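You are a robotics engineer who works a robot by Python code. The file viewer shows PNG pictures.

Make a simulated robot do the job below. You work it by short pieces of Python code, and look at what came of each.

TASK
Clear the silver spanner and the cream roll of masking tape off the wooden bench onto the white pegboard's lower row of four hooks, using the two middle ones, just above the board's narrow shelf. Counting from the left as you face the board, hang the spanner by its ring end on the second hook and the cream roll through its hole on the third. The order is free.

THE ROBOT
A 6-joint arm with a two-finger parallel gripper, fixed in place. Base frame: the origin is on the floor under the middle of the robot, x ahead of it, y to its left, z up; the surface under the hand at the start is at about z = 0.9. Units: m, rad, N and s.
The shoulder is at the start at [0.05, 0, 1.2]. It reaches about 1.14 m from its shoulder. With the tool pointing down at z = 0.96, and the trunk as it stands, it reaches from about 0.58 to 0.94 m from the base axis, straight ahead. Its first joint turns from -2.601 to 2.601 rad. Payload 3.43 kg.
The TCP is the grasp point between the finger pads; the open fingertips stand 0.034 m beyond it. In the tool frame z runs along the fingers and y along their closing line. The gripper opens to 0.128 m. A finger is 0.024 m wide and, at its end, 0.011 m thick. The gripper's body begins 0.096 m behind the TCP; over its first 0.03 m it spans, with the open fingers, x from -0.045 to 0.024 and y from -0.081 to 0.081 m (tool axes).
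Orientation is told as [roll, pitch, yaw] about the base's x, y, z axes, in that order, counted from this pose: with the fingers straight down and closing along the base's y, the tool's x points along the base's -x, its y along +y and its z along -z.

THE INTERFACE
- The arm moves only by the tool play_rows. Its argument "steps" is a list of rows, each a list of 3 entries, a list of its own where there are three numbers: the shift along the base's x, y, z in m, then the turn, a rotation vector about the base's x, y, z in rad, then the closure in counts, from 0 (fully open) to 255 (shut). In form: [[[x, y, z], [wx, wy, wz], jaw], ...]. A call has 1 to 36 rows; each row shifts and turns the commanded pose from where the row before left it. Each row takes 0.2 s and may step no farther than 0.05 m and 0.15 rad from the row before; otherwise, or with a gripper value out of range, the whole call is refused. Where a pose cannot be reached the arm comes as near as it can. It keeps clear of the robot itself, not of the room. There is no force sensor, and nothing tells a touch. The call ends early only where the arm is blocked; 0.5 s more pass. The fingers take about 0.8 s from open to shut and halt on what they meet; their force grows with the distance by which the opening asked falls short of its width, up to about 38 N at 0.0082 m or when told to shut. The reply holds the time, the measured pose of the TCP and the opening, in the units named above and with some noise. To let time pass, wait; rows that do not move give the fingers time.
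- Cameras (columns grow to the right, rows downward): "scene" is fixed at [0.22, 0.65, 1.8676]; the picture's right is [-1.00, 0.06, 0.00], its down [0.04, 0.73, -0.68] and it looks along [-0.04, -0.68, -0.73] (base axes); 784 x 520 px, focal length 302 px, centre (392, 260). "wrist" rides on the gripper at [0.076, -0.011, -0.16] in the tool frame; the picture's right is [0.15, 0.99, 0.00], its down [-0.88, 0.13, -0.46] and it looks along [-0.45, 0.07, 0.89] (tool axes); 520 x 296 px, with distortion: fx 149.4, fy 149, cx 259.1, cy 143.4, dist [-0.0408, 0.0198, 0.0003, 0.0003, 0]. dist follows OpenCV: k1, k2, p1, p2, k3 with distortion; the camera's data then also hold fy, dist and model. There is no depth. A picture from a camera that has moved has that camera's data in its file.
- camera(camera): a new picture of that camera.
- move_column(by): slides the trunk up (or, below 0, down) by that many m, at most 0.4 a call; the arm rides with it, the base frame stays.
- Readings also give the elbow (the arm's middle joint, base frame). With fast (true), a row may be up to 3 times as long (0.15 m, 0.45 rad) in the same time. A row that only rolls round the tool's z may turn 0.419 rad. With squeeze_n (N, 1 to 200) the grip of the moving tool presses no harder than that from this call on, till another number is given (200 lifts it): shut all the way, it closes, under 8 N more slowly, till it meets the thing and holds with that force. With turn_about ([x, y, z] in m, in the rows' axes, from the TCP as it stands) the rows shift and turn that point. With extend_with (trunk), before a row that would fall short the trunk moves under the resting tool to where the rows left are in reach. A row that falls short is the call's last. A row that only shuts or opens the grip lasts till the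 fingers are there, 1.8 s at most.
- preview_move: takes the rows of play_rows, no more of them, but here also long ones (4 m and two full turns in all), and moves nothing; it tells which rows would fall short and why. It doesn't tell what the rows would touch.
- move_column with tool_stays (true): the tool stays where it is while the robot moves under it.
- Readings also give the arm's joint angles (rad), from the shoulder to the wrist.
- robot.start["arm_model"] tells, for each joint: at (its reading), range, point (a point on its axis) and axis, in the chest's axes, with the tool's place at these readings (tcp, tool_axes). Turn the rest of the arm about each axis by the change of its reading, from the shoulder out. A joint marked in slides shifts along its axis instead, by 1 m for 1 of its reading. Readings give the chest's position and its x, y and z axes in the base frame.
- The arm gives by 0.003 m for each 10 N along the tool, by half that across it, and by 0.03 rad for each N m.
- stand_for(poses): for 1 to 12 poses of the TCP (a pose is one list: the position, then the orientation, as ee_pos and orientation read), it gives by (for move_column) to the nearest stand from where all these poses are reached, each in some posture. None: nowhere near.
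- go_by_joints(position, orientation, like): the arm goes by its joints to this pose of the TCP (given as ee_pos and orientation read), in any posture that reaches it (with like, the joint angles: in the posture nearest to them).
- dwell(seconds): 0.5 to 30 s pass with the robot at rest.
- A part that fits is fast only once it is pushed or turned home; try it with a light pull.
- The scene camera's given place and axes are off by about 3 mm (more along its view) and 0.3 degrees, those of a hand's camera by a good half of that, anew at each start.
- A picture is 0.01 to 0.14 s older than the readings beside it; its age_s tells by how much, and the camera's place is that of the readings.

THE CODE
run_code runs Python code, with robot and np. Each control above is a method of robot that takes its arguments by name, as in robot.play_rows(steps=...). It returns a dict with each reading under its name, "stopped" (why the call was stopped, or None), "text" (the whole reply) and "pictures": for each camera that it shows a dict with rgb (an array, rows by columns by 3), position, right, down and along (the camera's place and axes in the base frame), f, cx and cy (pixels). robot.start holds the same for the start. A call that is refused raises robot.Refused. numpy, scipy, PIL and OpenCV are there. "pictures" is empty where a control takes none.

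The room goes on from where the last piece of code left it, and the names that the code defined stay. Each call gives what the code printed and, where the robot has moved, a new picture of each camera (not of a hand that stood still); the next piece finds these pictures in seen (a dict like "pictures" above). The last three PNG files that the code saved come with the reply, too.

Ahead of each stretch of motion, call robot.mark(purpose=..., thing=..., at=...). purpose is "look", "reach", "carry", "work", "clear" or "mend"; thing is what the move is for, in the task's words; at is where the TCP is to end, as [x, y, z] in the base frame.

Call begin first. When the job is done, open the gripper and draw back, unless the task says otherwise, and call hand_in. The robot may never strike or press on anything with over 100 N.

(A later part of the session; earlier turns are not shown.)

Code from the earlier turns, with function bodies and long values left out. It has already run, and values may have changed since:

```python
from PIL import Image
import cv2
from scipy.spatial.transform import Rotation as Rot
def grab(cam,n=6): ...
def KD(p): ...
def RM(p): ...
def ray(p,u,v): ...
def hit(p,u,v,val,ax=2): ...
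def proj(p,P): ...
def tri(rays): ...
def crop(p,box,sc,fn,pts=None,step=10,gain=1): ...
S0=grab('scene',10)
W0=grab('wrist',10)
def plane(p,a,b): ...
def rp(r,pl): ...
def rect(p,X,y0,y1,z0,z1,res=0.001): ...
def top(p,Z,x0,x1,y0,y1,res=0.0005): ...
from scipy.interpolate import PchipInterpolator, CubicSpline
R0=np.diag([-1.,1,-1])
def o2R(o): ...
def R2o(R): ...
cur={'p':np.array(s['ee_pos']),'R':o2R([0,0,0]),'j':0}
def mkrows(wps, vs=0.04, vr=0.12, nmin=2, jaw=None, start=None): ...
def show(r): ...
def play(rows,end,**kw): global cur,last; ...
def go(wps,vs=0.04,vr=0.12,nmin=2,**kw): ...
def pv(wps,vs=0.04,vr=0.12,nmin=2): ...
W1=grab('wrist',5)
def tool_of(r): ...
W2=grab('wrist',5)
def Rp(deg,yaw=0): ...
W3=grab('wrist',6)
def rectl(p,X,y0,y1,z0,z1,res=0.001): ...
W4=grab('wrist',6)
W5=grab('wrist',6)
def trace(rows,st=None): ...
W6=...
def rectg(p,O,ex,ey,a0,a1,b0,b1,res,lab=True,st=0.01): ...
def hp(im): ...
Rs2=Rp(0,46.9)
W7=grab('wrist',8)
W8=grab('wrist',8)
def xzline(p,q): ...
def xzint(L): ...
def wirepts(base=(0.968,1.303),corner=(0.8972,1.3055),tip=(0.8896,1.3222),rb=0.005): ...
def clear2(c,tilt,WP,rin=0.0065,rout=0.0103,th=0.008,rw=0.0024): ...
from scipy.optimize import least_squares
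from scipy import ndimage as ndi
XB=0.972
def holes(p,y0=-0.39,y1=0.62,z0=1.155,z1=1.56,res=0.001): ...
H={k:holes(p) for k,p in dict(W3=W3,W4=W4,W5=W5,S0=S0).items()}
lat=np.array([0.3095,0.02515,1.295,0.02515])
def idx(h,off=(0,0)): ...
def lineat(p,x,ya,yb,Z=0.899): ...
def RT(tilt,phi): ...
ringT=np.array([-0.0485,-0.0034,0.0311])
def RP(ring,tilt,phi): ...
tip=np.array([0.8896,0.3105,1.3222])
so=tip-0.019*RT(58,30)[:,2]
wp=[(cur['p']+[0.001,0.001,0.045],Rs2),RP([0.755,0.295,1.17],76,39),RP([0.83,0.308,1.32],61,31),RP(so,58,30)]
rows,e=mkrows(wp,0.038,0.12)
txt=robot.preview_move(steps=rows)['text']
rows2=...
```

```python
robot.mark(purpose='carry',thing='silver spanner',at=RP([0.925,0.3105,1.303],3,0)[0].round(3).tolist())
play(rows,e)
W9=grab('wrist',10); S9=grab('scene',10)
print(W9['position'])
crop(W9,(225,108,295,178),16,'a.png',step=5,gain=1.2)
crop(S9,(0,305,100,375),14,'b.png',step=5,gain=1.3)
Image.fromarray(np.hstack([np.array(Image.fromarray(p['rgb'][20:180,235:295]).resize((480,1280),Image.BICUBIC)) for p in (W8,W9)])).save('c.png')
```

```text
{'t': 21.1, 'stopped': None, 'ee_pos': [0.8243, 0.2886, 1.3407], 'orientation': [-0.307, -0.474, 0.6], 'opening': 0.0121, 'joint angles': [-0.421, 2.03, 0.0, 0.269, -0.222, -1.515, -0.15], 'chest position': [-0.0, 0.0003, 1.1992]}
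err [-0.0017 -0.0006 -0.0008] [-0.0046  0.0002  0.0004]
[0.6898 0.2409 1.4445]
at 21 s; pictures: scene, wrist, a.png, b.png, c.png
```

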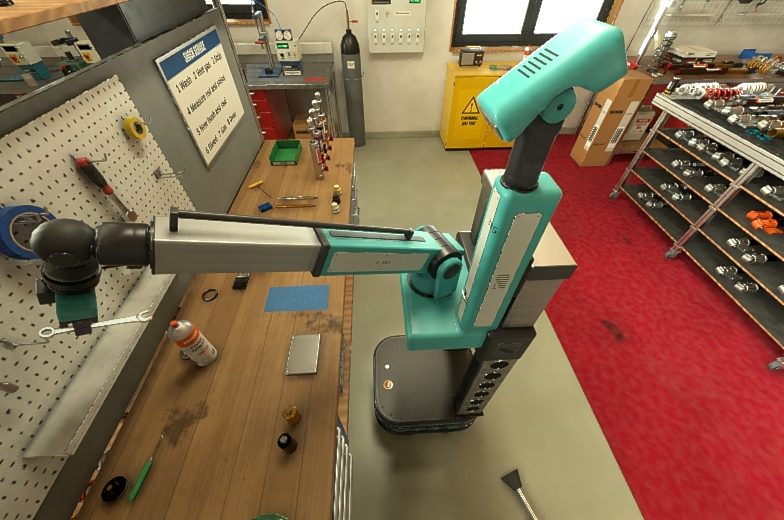

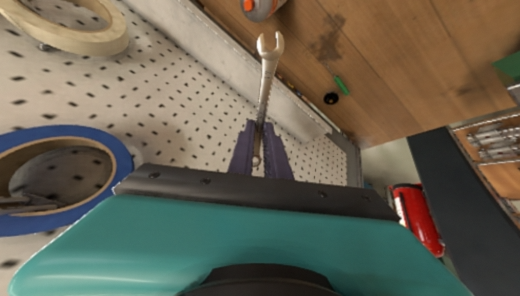

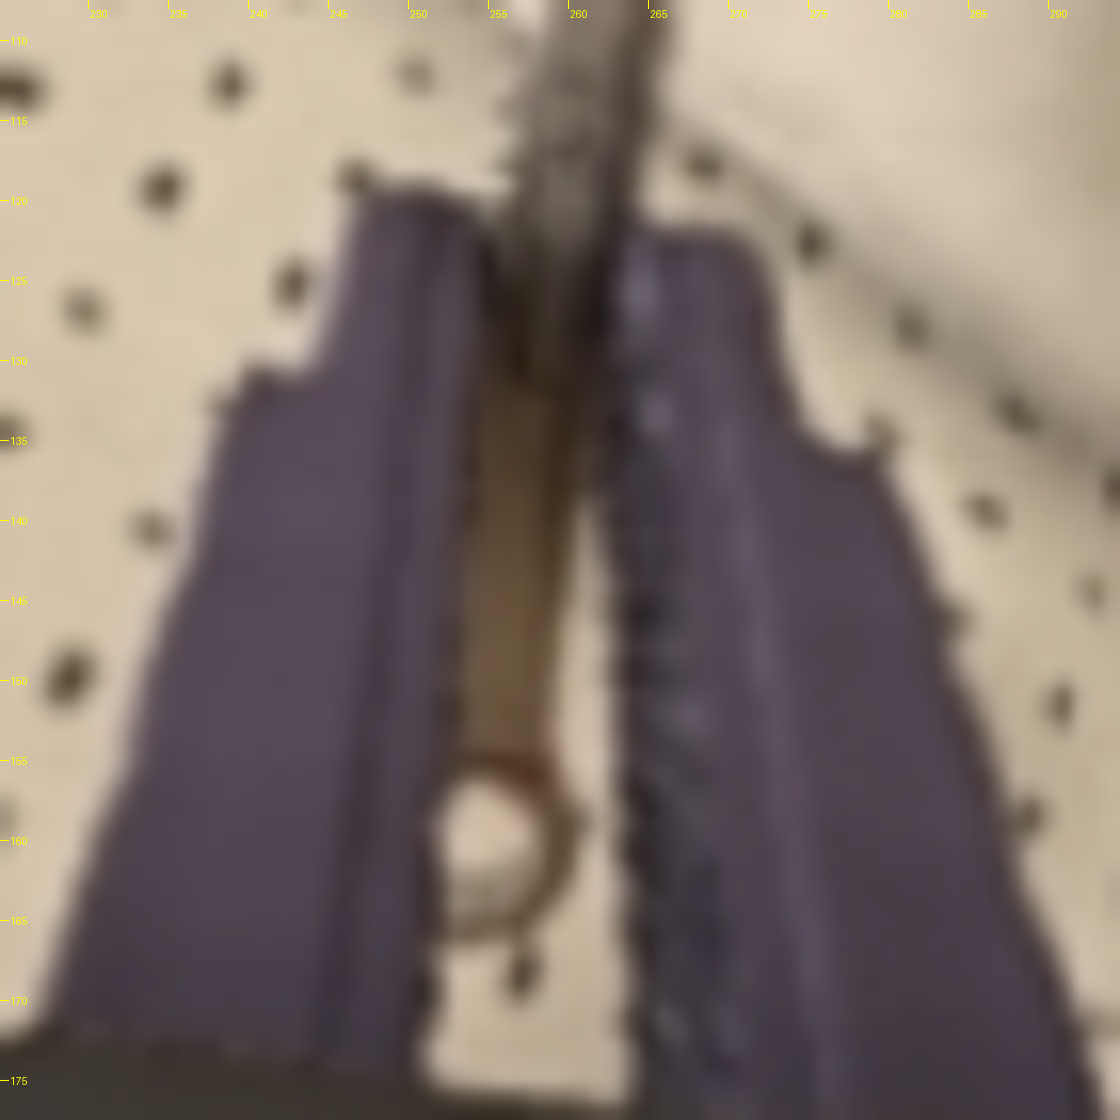

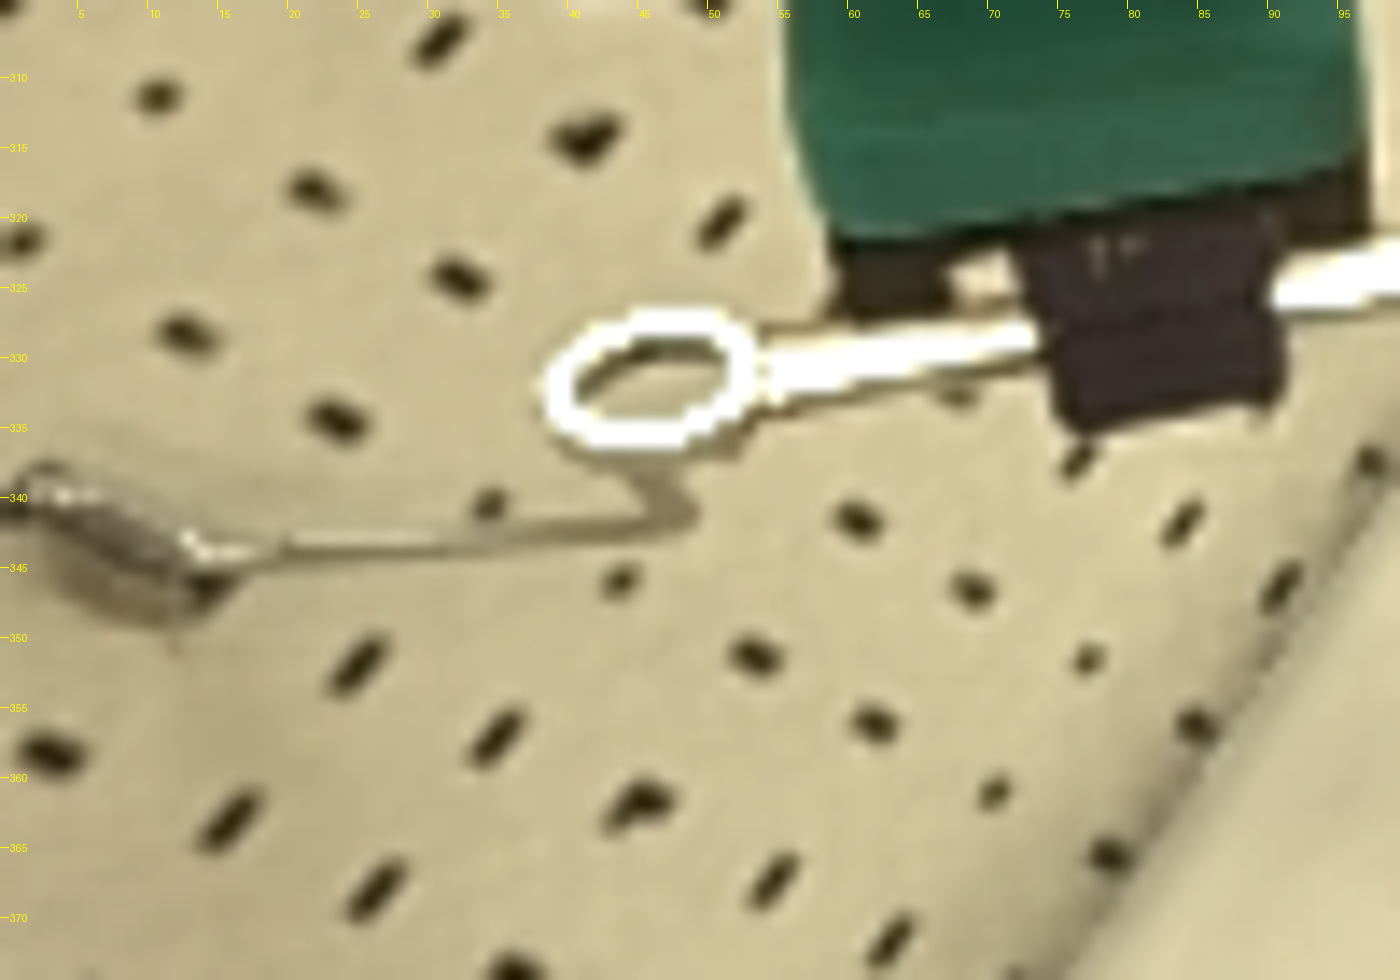

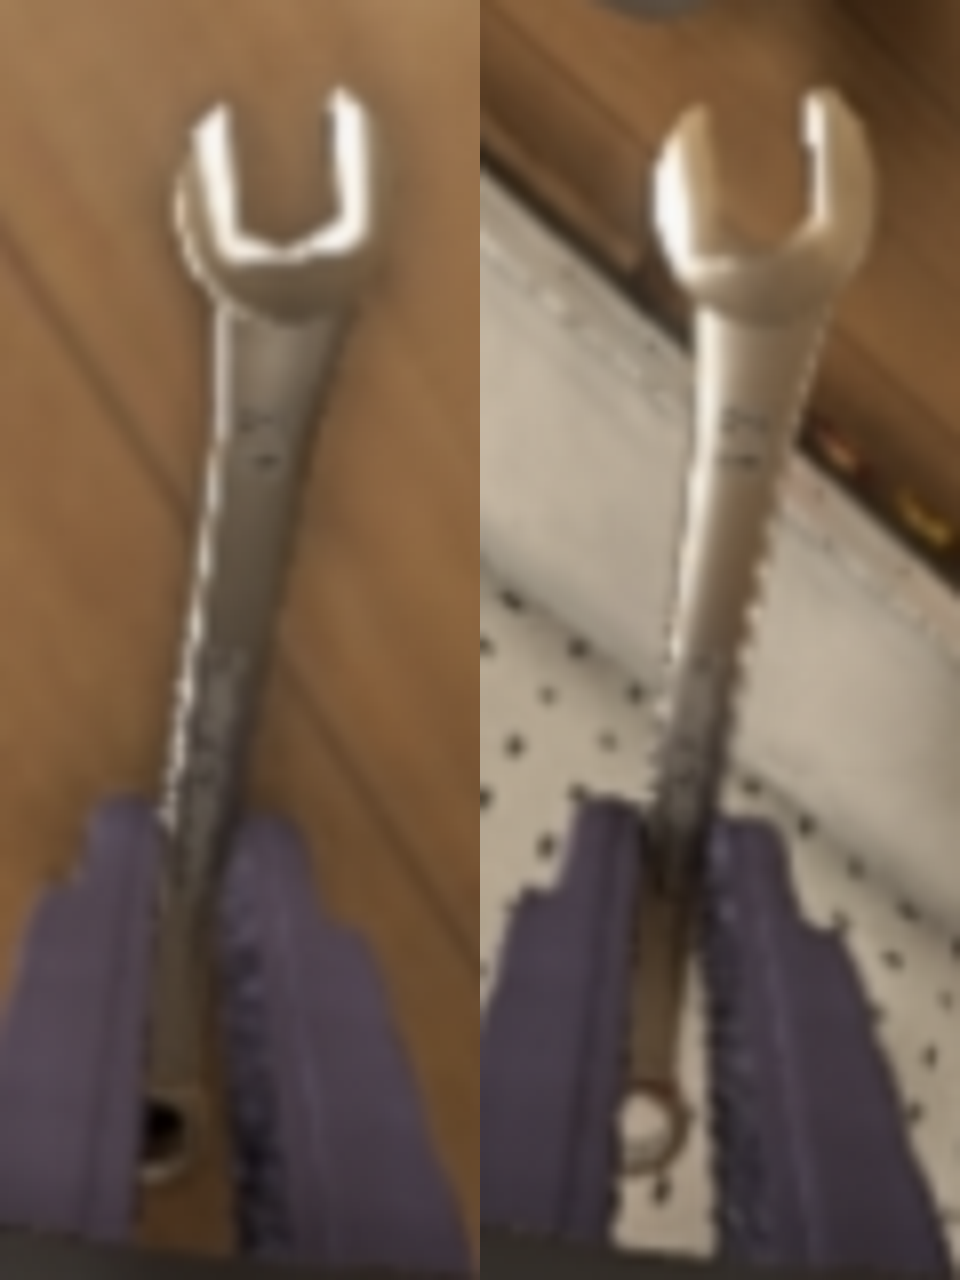

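```python
views=dict(W3=W3,W4=W4,W5=W5,W9=W9,S0=S0)
H['W9']=holes(W9)
def adj(p,q):
    p2=dict(p);R=Rot.from_rotvec(q[3:]).as_matrix()@RM(p)
    p2['position']=np.array(p['position'])+q[:3];p2['right'],p2['down'],p2['along']=R.T;return p2
PIT=0.0254;XT=0.9745;Y0=0.310;Z0=1.296
def latpt(ij): return np.c_[np.full(len(ij),XT),Y0+ij[:,0]*PIT,Z0+ij[:,1]*PIT]
def assign(p,h):
    P=np.array([hit(p,u,v,XT,0) for u,v in h[:,2:]]);f=np.c_[(P[:,1]-Y0)/PIT,(P[:,2]-Z0)/PIT]
    ij=np.round(f).astype(int);return ij,np.linalg.norm(f-ij,axis=1)*PIT
dev={}
def pts_of(ij): return latpt(ij)+np.array([dev.get(tuple(a),np.zeros(3)) for a in ij])
def register(p,h=None,verbose=True):
    if h is None: h=holes(p)
    q=np.zeros(6)
    for thr in (0.009,0.005,0.003):
        ij,e_=assign(adj(p,q),h);m=e_<thr;P=pts_of(ij[m])
        f=lambda q:np.r_[(proj(adj(p,q),P)-h[m,2:]).ravel()/0.25,q[:3]/0.005,q[3:]/0.008]
        r=least_squares(f,q,loss='soft_l1',x_scale=0.001);q=r.x
    if verbose: print(m.sum(),len(m),'dq',q*1e3,'rms px',np.sqrt(np.mean((r.fun[:-6]*.25)**2)).round(3),'sd',np.sqrt(np.diag(np.linalg.inv(r.jac.T@r.jac)))[:3]*1e3)
    return adj(p,q),ij[m],h[m]
for it in range(3):
    reg={k:register(p,H[k],it==2) for k,p in views.items()}
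    acc={}
    for k,(p,ij,h) in reg.items():
        for a,L,(u,v) in zip(ij,latpt(ij),h[:,2:]): acc.setdefault(tuple(a),[]).append(hit(p,u,v,XT,0)-L)
    dev={a:np.sum(v,0)/(len(v)+0.5) for a,v in acc.items()}
V={k:v[0] for k,v in reg.items()}
crop(W5,(480,180,520,225),20,'a.png',step=5)
crop(S9,(30,320,65,350),32,'b.png',step=5,gain=0.95)
Image.fromarray(np.vstack([rectg(V[k],[0.93,0.3105,1.305],[1,0,0],[0,0,-1],-0.055,0.05,-0.028,0.012,0.0001,st=0.005) for k in ['W3','W4','W5']])).save('c.png')
```

```text
314 316 dq [-1.4266 -3.2205  0.3468  0.4497  4.5852  0.5524] rms px 0.083 sd [0.0507 0.0913 0.1531]
209 209 dq [ 0.4477 -2.9196  1.0884  0.2212  3.9221  0.2455] rms px 0.091 sd [0.0393 0.0717 0.0845]
201 201 dq [-1.0438 -2.7509  0.8117  1.4203  4.6096  0.8956] rms px 0.096 sd [0.0403 0.073  0.0863]
109 109 dq [ 0.1831 -2.8828  1.5146 -1.0725  4.4493 -2.1681] rms px 0.109 sd [0.2895 0.2465 0.3698]
300 300 dq [ 2.3033 -4.5095  2.0846  3.8331  3.4237  3.5748] rms px 0.058 sd [0.4498 0.3817 0.4934]
at 21 s; pictures: a.png, b.png, c.png
```

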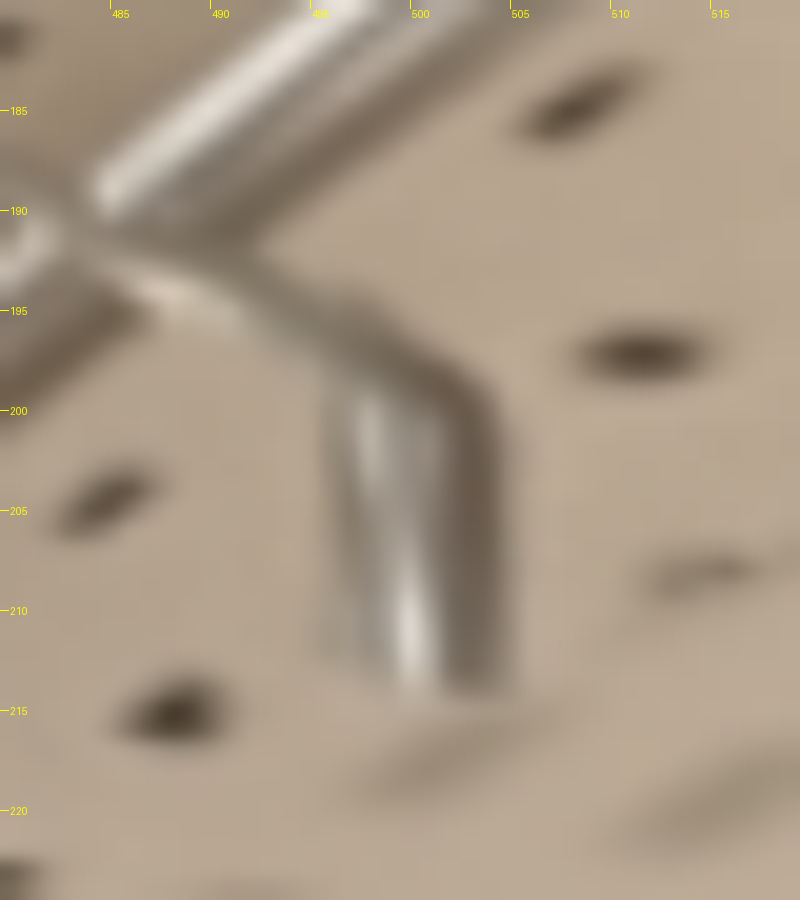

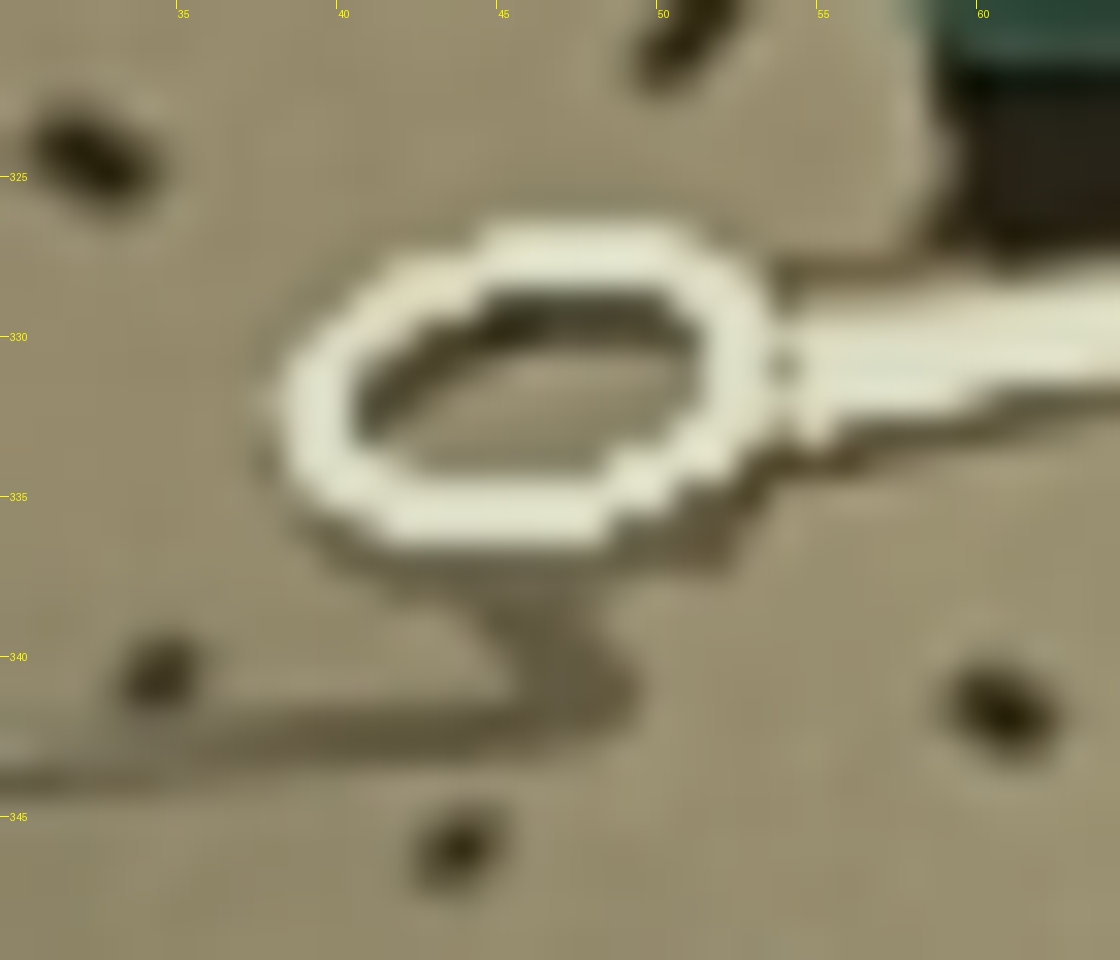

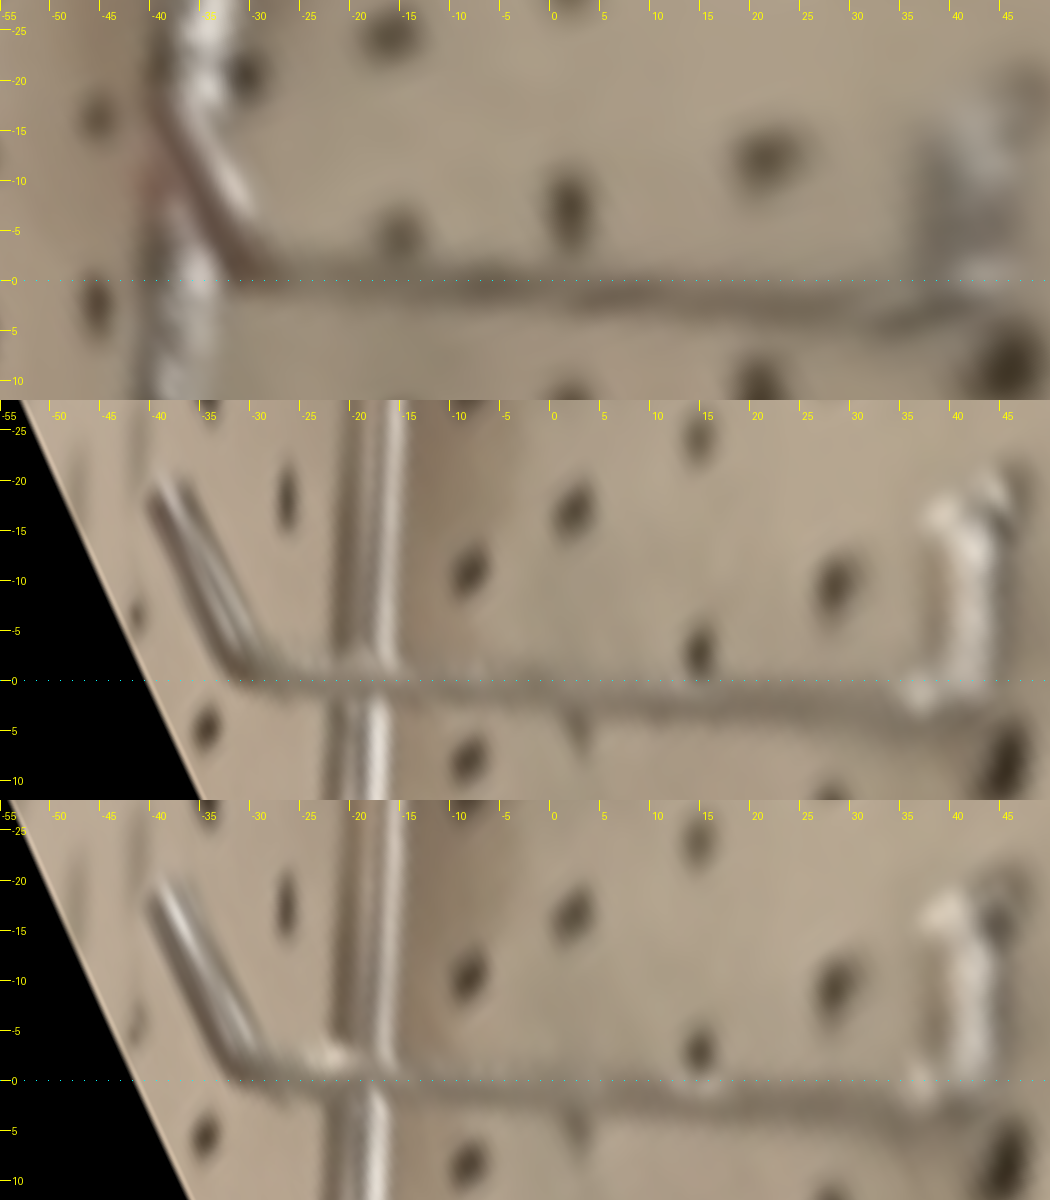

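```python
Sr=dict(V['S0']);Sr['rgb']=S9['rgb']
T,e1=tri([ray(V['W4'],502,212.7),ray(V['W5'],500.3,213.7),ray(V['S0'],45.6,338.2)]);print('tip',T,e1)
print('corner',tri([ray(V['W4'],501.8,198.9),ray(V['W5'],500,199.7),ray(V['S0'],47.6,341.6)]))
print('base',tri([ray(V['W4'],436,167),ray(V['S0'],13.8,343.8)]))
for q in [(20,343.4),(30,342.9),(40,342.3)]:
    print(q,rp(ray(V['S0'],*q),plane(V['W4'],(440,168.6),(495,194.8))))
Rg,e2_=tri([ray(V['W9'],252.9,161.0),ray(Sr,46.0,331.6)]);print('ring top',Rg,e2_)
print('in cam',RM(V['W9']).T@(Rg-V['W9']['position']))
ringtop_c=np.array([-0.0092,0.0263,0.2225])*0.1872/0.1862
Rg2=V['W9']['position']+RM(V['W9'])@ringtop_c;print('ring top by wrist only',Rg2,proj(Sr,Rg2))
Rc=cur['R']
def circ(c,R,r,n=24): a=np.linspace(0,2*np.pi,n,endpoint=False);return c+r*(np.outer(np.cos(a),R[:,0])+np.outer(np.sin(a),R[:,1]))
pts=np.vstack([circ(Rg,Rc,0.0103),circ(Rg,Rc,0.0068),circ(Rg+0.008*Rc[:,2],Rc,0.0068,12),[T]])
crop(Sr,(30,320,65,350),32,'a.png',proj(Sr,pts),step=5,gain=0.95)
crop(W9,(238,145,273,178),30,'b.png',proj(V['W9'],pts),step=5,gain=1.1)
print('tip rel ring top, tool axes',Rc.T@(T-Rg))
```

```text
tip [0.8911 0.3108 1.3237] [0.0007, 0.0006, 0.0013]
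corner (array([0.8991, 0.3105, 1.3079]), [0.0002, 0.0002, 0.0])
base (array([0.9684, 0.3095, 1.3039]), [0.0001, 0.0001])
(20, 343.4) [0.9572 0.3089 1.3035]
(30, 342.9) [0.9363 0.3096 1.3048]
(40, 342.3) [0.9157 0.31   1.3059]
ring top [0.8772 0.308  1.3413] [0.0001, 0.0001]
in cam [-0.0093  0.0265  0.2239]
ring top by wrist only [0.877  0.308  1.3413] [[ 46.1618 331.5824]]
tip rel ring top, tool axes [-0.0035  0.0012  0.0222]
at 21 s; pictures: a.png, b.png
```

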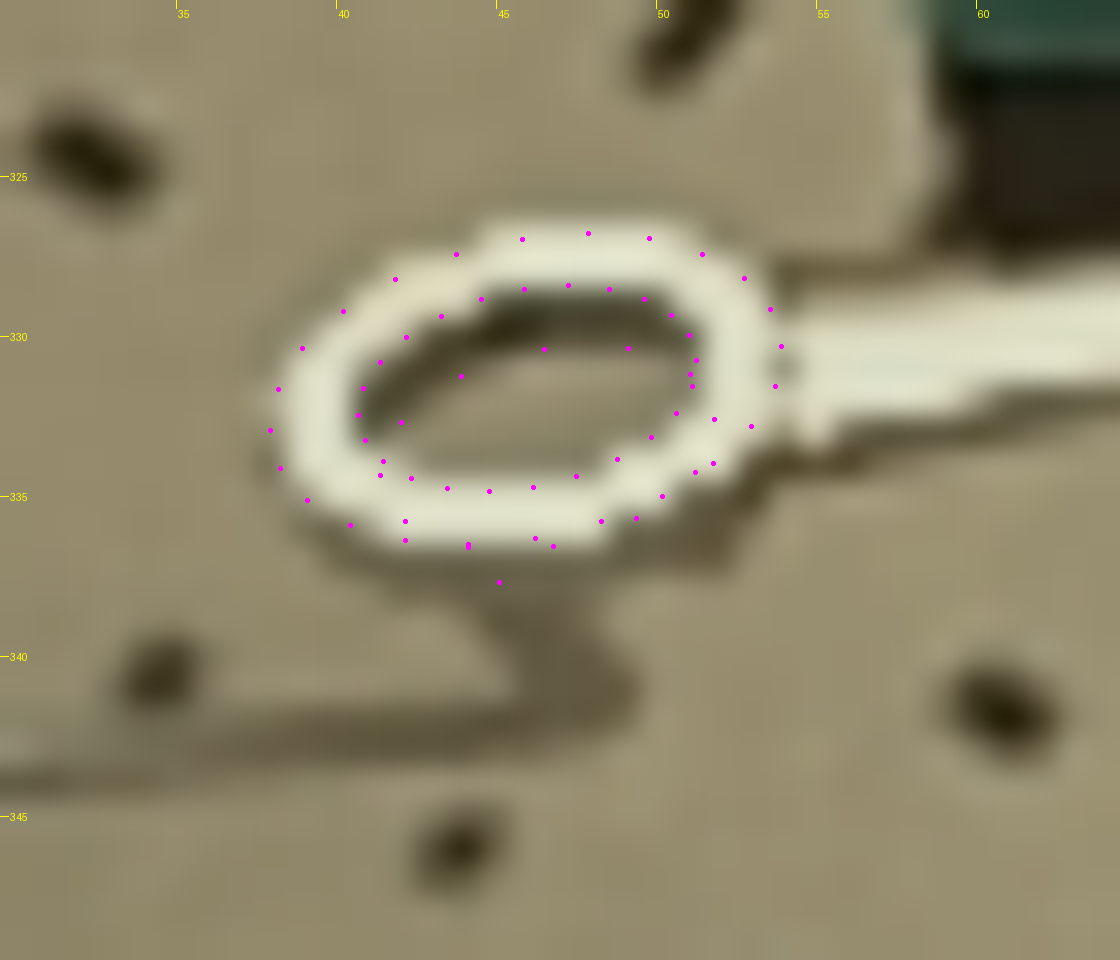

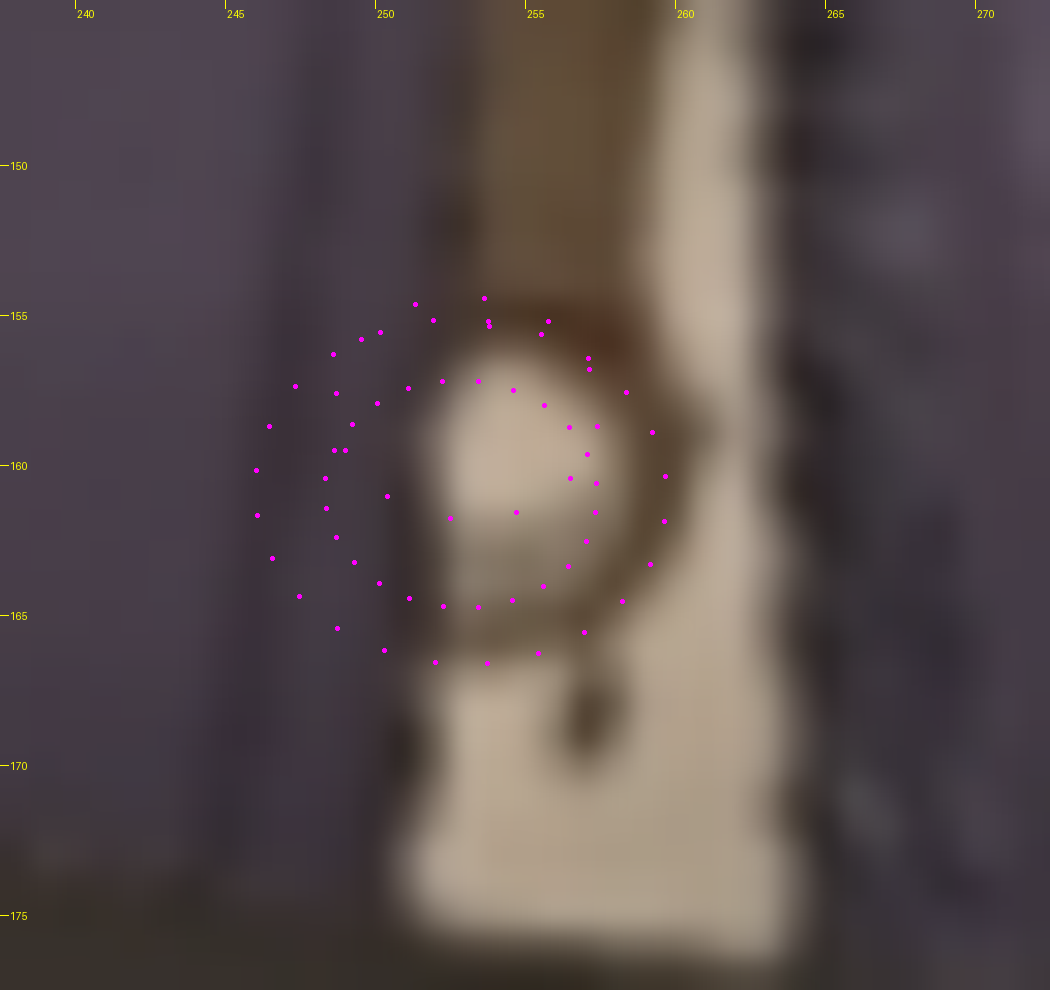

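```python
ring_c=np.array([-0.0089,0.0262,0.2239])+0.004*(RM(W8).T@np.array([0,0,-1.]))
bias=V['W9']['position']+RM(V['W9'])@ring_c-so;print('bias',bias)
WP=wirepts((0.968,1.3037),(0.8995,1.3068),(0.8916,1.3247),0.003)
key=(so+bias,58.,30.)
def ringrows(keys,ns,jaw=255):
    K=np.array([np.r_[k[0],k[1],k[2]] for k in [key]+keys]);t=np.r_[0,np.cumsum(ns)]
    Q=PchipInterpolator(t,K)(np.arange(1,t[-1]+1));p,R=cur['p'],cur['R'];rows=[]
    for q in Q:
        p2,R2=RP(q[:3]-bias,q[3],q[4])
        rows.append([(p2-p).tolist(),Rot.from_matrix(R2@R.T).as_rotvec().tolist(),jaw]);p,R=p2,R2
    print('clear mm',[tuple(np.round(np.array(clear2(q[[0,2]],q[3],WP,rin=0.0068,rw=0.0025))*1e3,1).tolist()) for q in Q])
    return rows,{'p':p,'R':R,'j':jaw}
def measure(box=(20,315,80,360),sc=20):
    W=grab('wrist',8);S=grab('scene',8);Wr=register(W)[0];Sr=dict(V['S0']);Sr['rgb']=S['rgb']
    c=Wr['position']+RM(Wr)@ring_c;R=RM(Wr)@RM(W8).T@Rp(0,47.1)
    print('ring',c,'planned',key[0],'diff',c-key[0])
    tp=c-0.004*R[:,2]
    pts=np.vstack([circ(tp,R,0.0103),circ(tp,R,0.0068),[[0.8916,0.3105,1.3247]]])
    crop(Sr,box,sc,'a.png',proj(Sr,pts),step=5,gain=1.1)
    crop(W,(232,140,282,180),24,'b.png',proj(Wr,pts),step=5,gain=1.1)
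    Image.fromarray(np.hstack([np.array(Image.fromarray(p['rgb'][20:180,235:295]).resize((360,960),Image.BICUBIC)) for p in (W9,W)])).save('c.png')
    return Wr,Sr,c
keys=[(np.array([0.8883,0.3105,1.3325]),58,30),(np.array([0.8915,0.3105,1.3250]),58,30),(np.array([0.8945,0.3105,1.3180]),58,30)]
rows,e=ringrows(keys,[3,2,2])
play(rows,e);key=keys[-1]
W10,S10,c10=measure()
```

```text
bias [-0.0006 -0.0023 -0.0008]
clear mm [(9.6, 10.9), (8.0, 7.4), (6.7, 4.5), (5.3, 3.3), (4.4, 3.6), (3.8, 3.7), (3.6, 3.7)]
{'t': 22.8, 'stopped': None, 'ee_pos': [0.8394, 0.2917, 1.3214], 'orientation': [-0.307, -0.472, 0.6], 'opening': 0.0121, 'joint angles': [-0.417, 2.0, 0.0, 0.274, -0.22, -1.485, -0.147], 'chest position': [0.0001, 0.0003, 1.1992]}
err [-0.0021  0.0002 -0.0006] [-0.0058  0.0019  0.0004]
101 101 dq [-0.9961 -2.1976  2.3975 -1.0732  1.3194 -1.1128] rms px 0.075 sd [0.2693 0.2357 0.3533]
ring [0.8924 0.3112 1.3195] planned [0.8945 0.3105 1.318 ] diff [-0.0021  0.0007  0.0015]
at 23 s; pictures: scene, wrist, a.png, b.png, c.png
```

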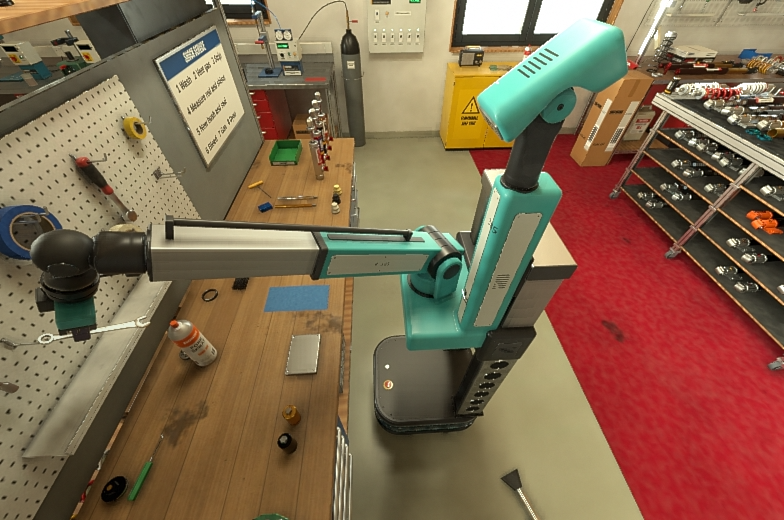

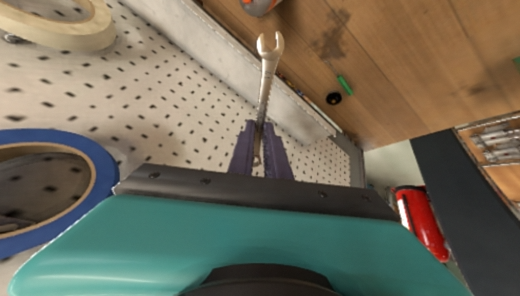

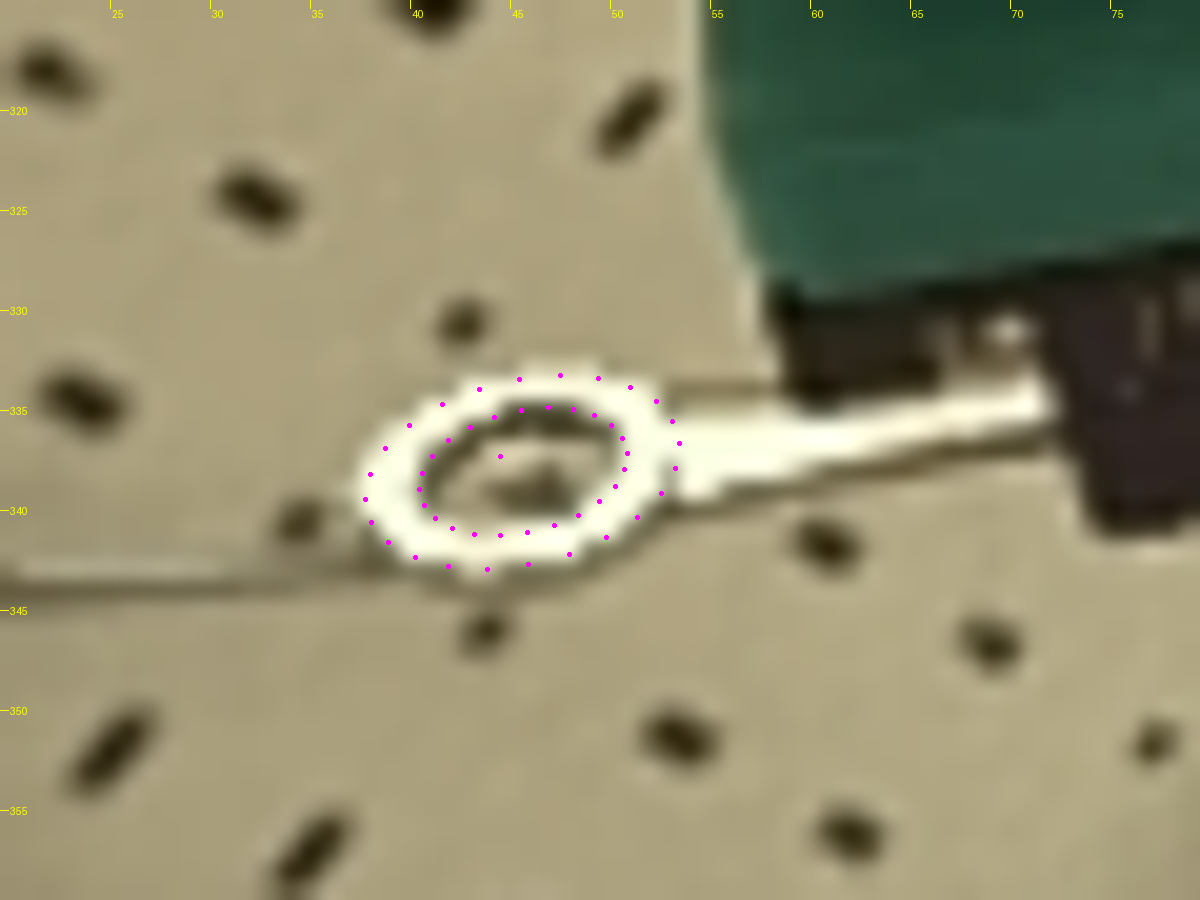

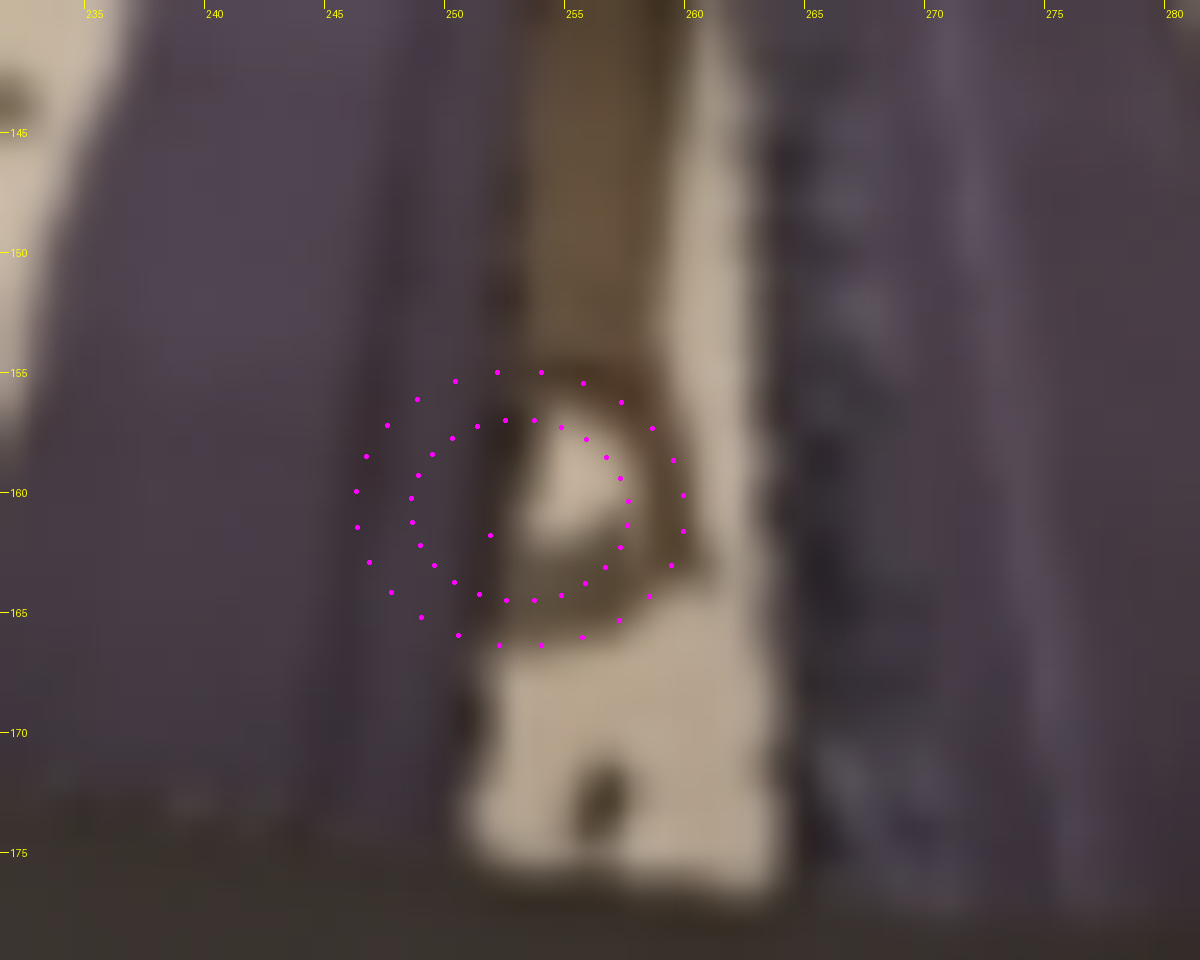

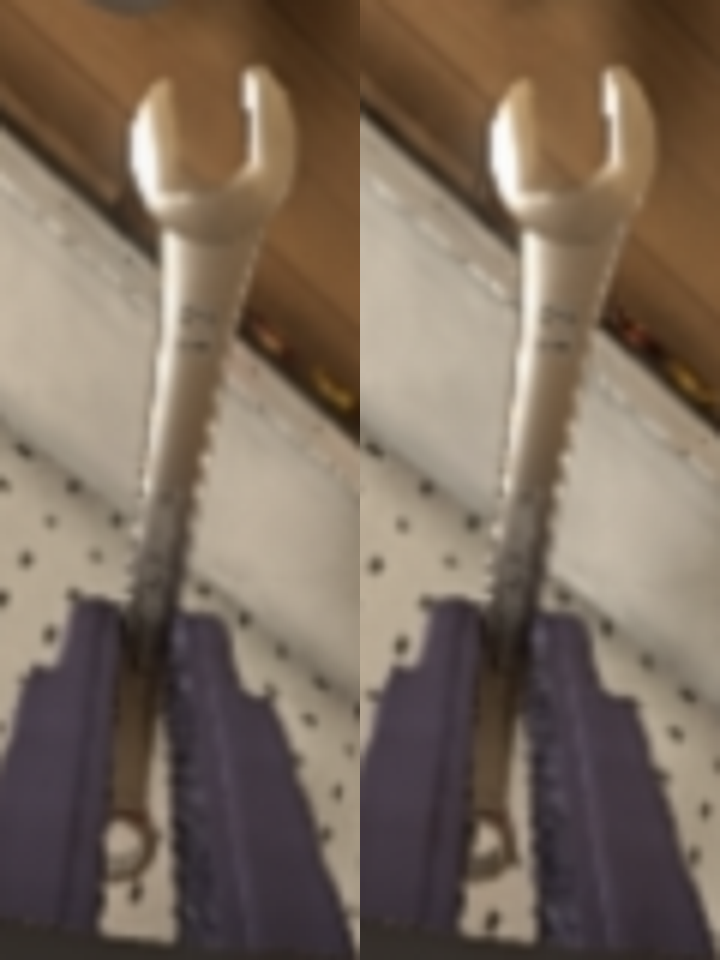

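```python
ringT=np.array([-0.0495,-0.0007,0.030])
est=c10+np.array([0.0005,0,-0.0003])
bias=est-(cur['p']+cur['R']@ringT);print(bias)
key=(est,58.,30.)
keys=[(np.array([0.8958,0.3105,1.3145]),55,30),(np.array([0.8982,0.3105,1.3110]),47,30),(np.array([0.9003,0.3105,1.3090]),39,30)]
rows,e=ringrows(keys,[2,2,2])
play(rows,e);key=keys[-1]
W11,S11,c11=measure()
```

```text
[-0.0011 -0.0045 -0.0003]
clear mm [(2.9, 4.2), (3.1, 3.7), (3.1, 3.1), (3.1, 2.8), (3.1, 2.7), (2.8, 2.6)]
{'t': 24.7, 'stopped': None, 'ee_pos': [0.8499, 0.2905, 1.2948], 'orientation': [-0.554, -0.739, 0.743], 'opening': 0.0121, 'joint angles': [-0.447, 1.927, 0.0, 0.199, -0.382, -1.117, -0.058], 'chest position': [0.0001, 0.0002, 1.1992]}
err [-0.001  -0.0003  0.0002] [ 0.     -0.0009  0.0001]
115 116 dq [-0.0441 -1.6729  0.9843 -0.6364  2.5598 -0.9683] rms px 0.109 sd [0.1554 0.2151 0.3906]
ring [0.9009 0.3109 1.3095] planned [0.9003 0.3105 1.309 ] diff [0.0006 0.0004 0.0005]
at 25 s; pictures: scene, wrist, a.png, b.png, c.png
```

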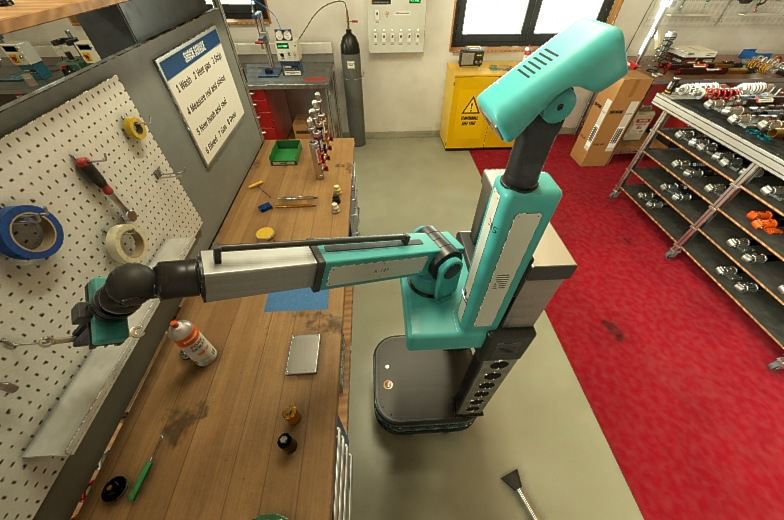

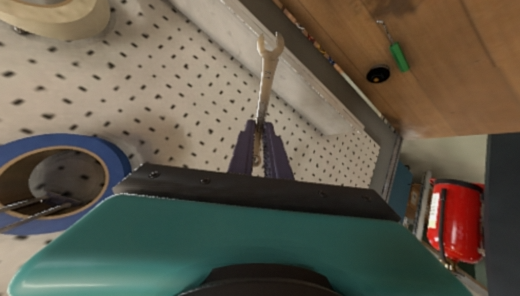

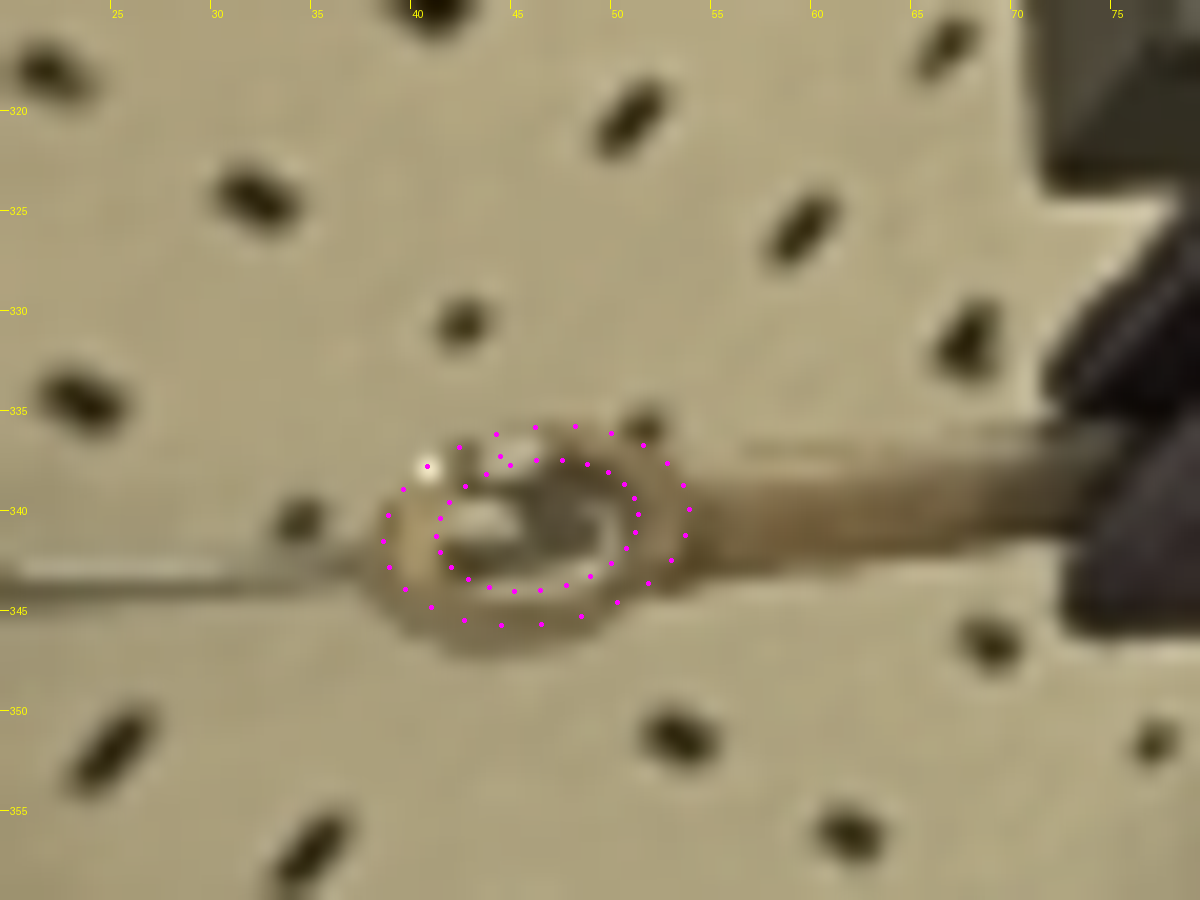

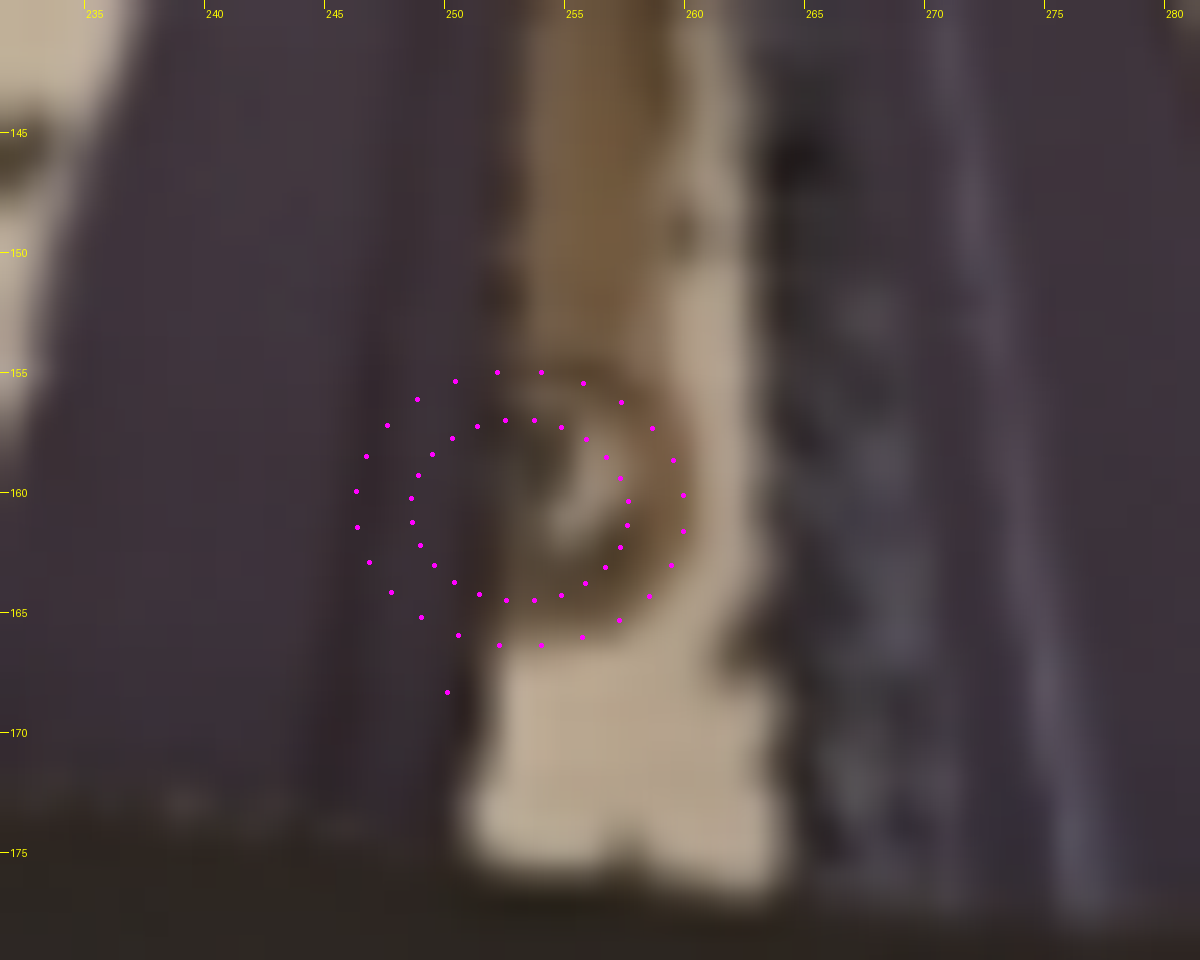

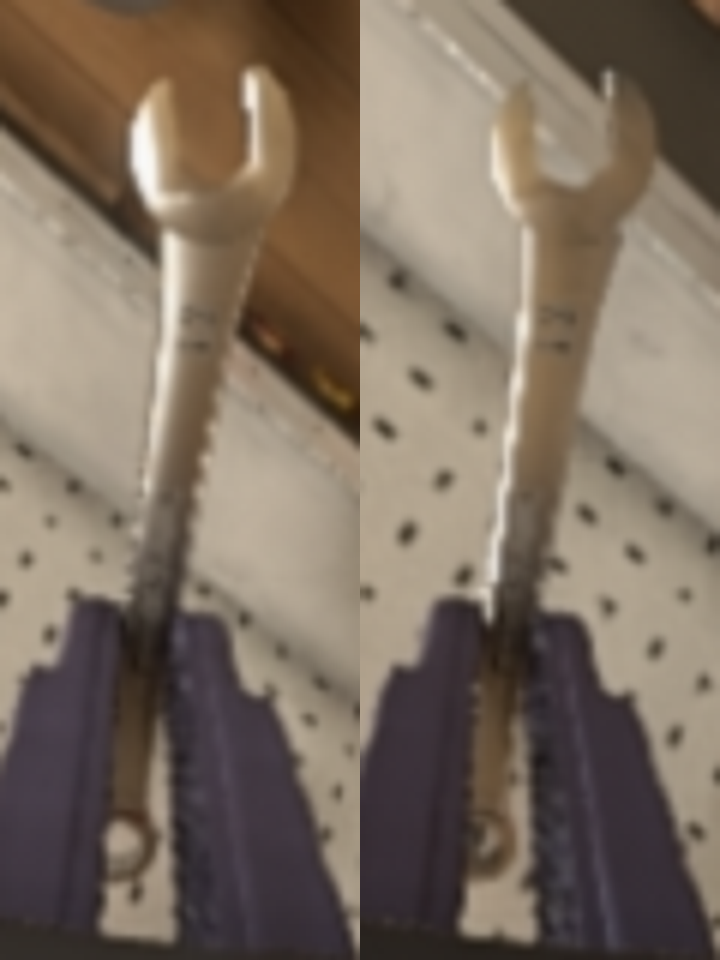

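```python
def enh(im,g=5):
    f=im.astype(np.float32).mean(2);f=cv2.GaussianBlur(f,(0,0),1.0);b=cv2.GaussianBlur(f,(0,0),25)
    return ((f/np.maximum(b,1)-1)*128*g+128).clip(0,255).astype(np.uint8)
L=[V['W3'],V['W4'],W10,W11,V['S0']]
Image.fromarray(np.vstack([enh(rectg(p,[0,0,1.139],[0,1,0],[1,0,0],0.0,0.52,0.85,0.99,0.0005,lab=False)) for p in L])).save('a.png')
crop(W11,(200,0,380,150),8,'b.png',gain=1.2)
crop(W10,(170,0,380,170),7,'c.png',gain=1.2)
# spanner tips in the hand
for q in [(276.0,31.7),(262,33)]:
    o,d=ray(W11,*q);R=RM(W11)@RM(W8).T@Rp(0,47.1)
    P=rp((o,d),(c11,R[:,2]));print(R.T@(P-c11))
```

```text
[ 0.1622  0.0031 -0.    ]
[ 0.1589 -0.0113 -0.    ]
at 25 s; pictures: a.png, b.png, c.png
```

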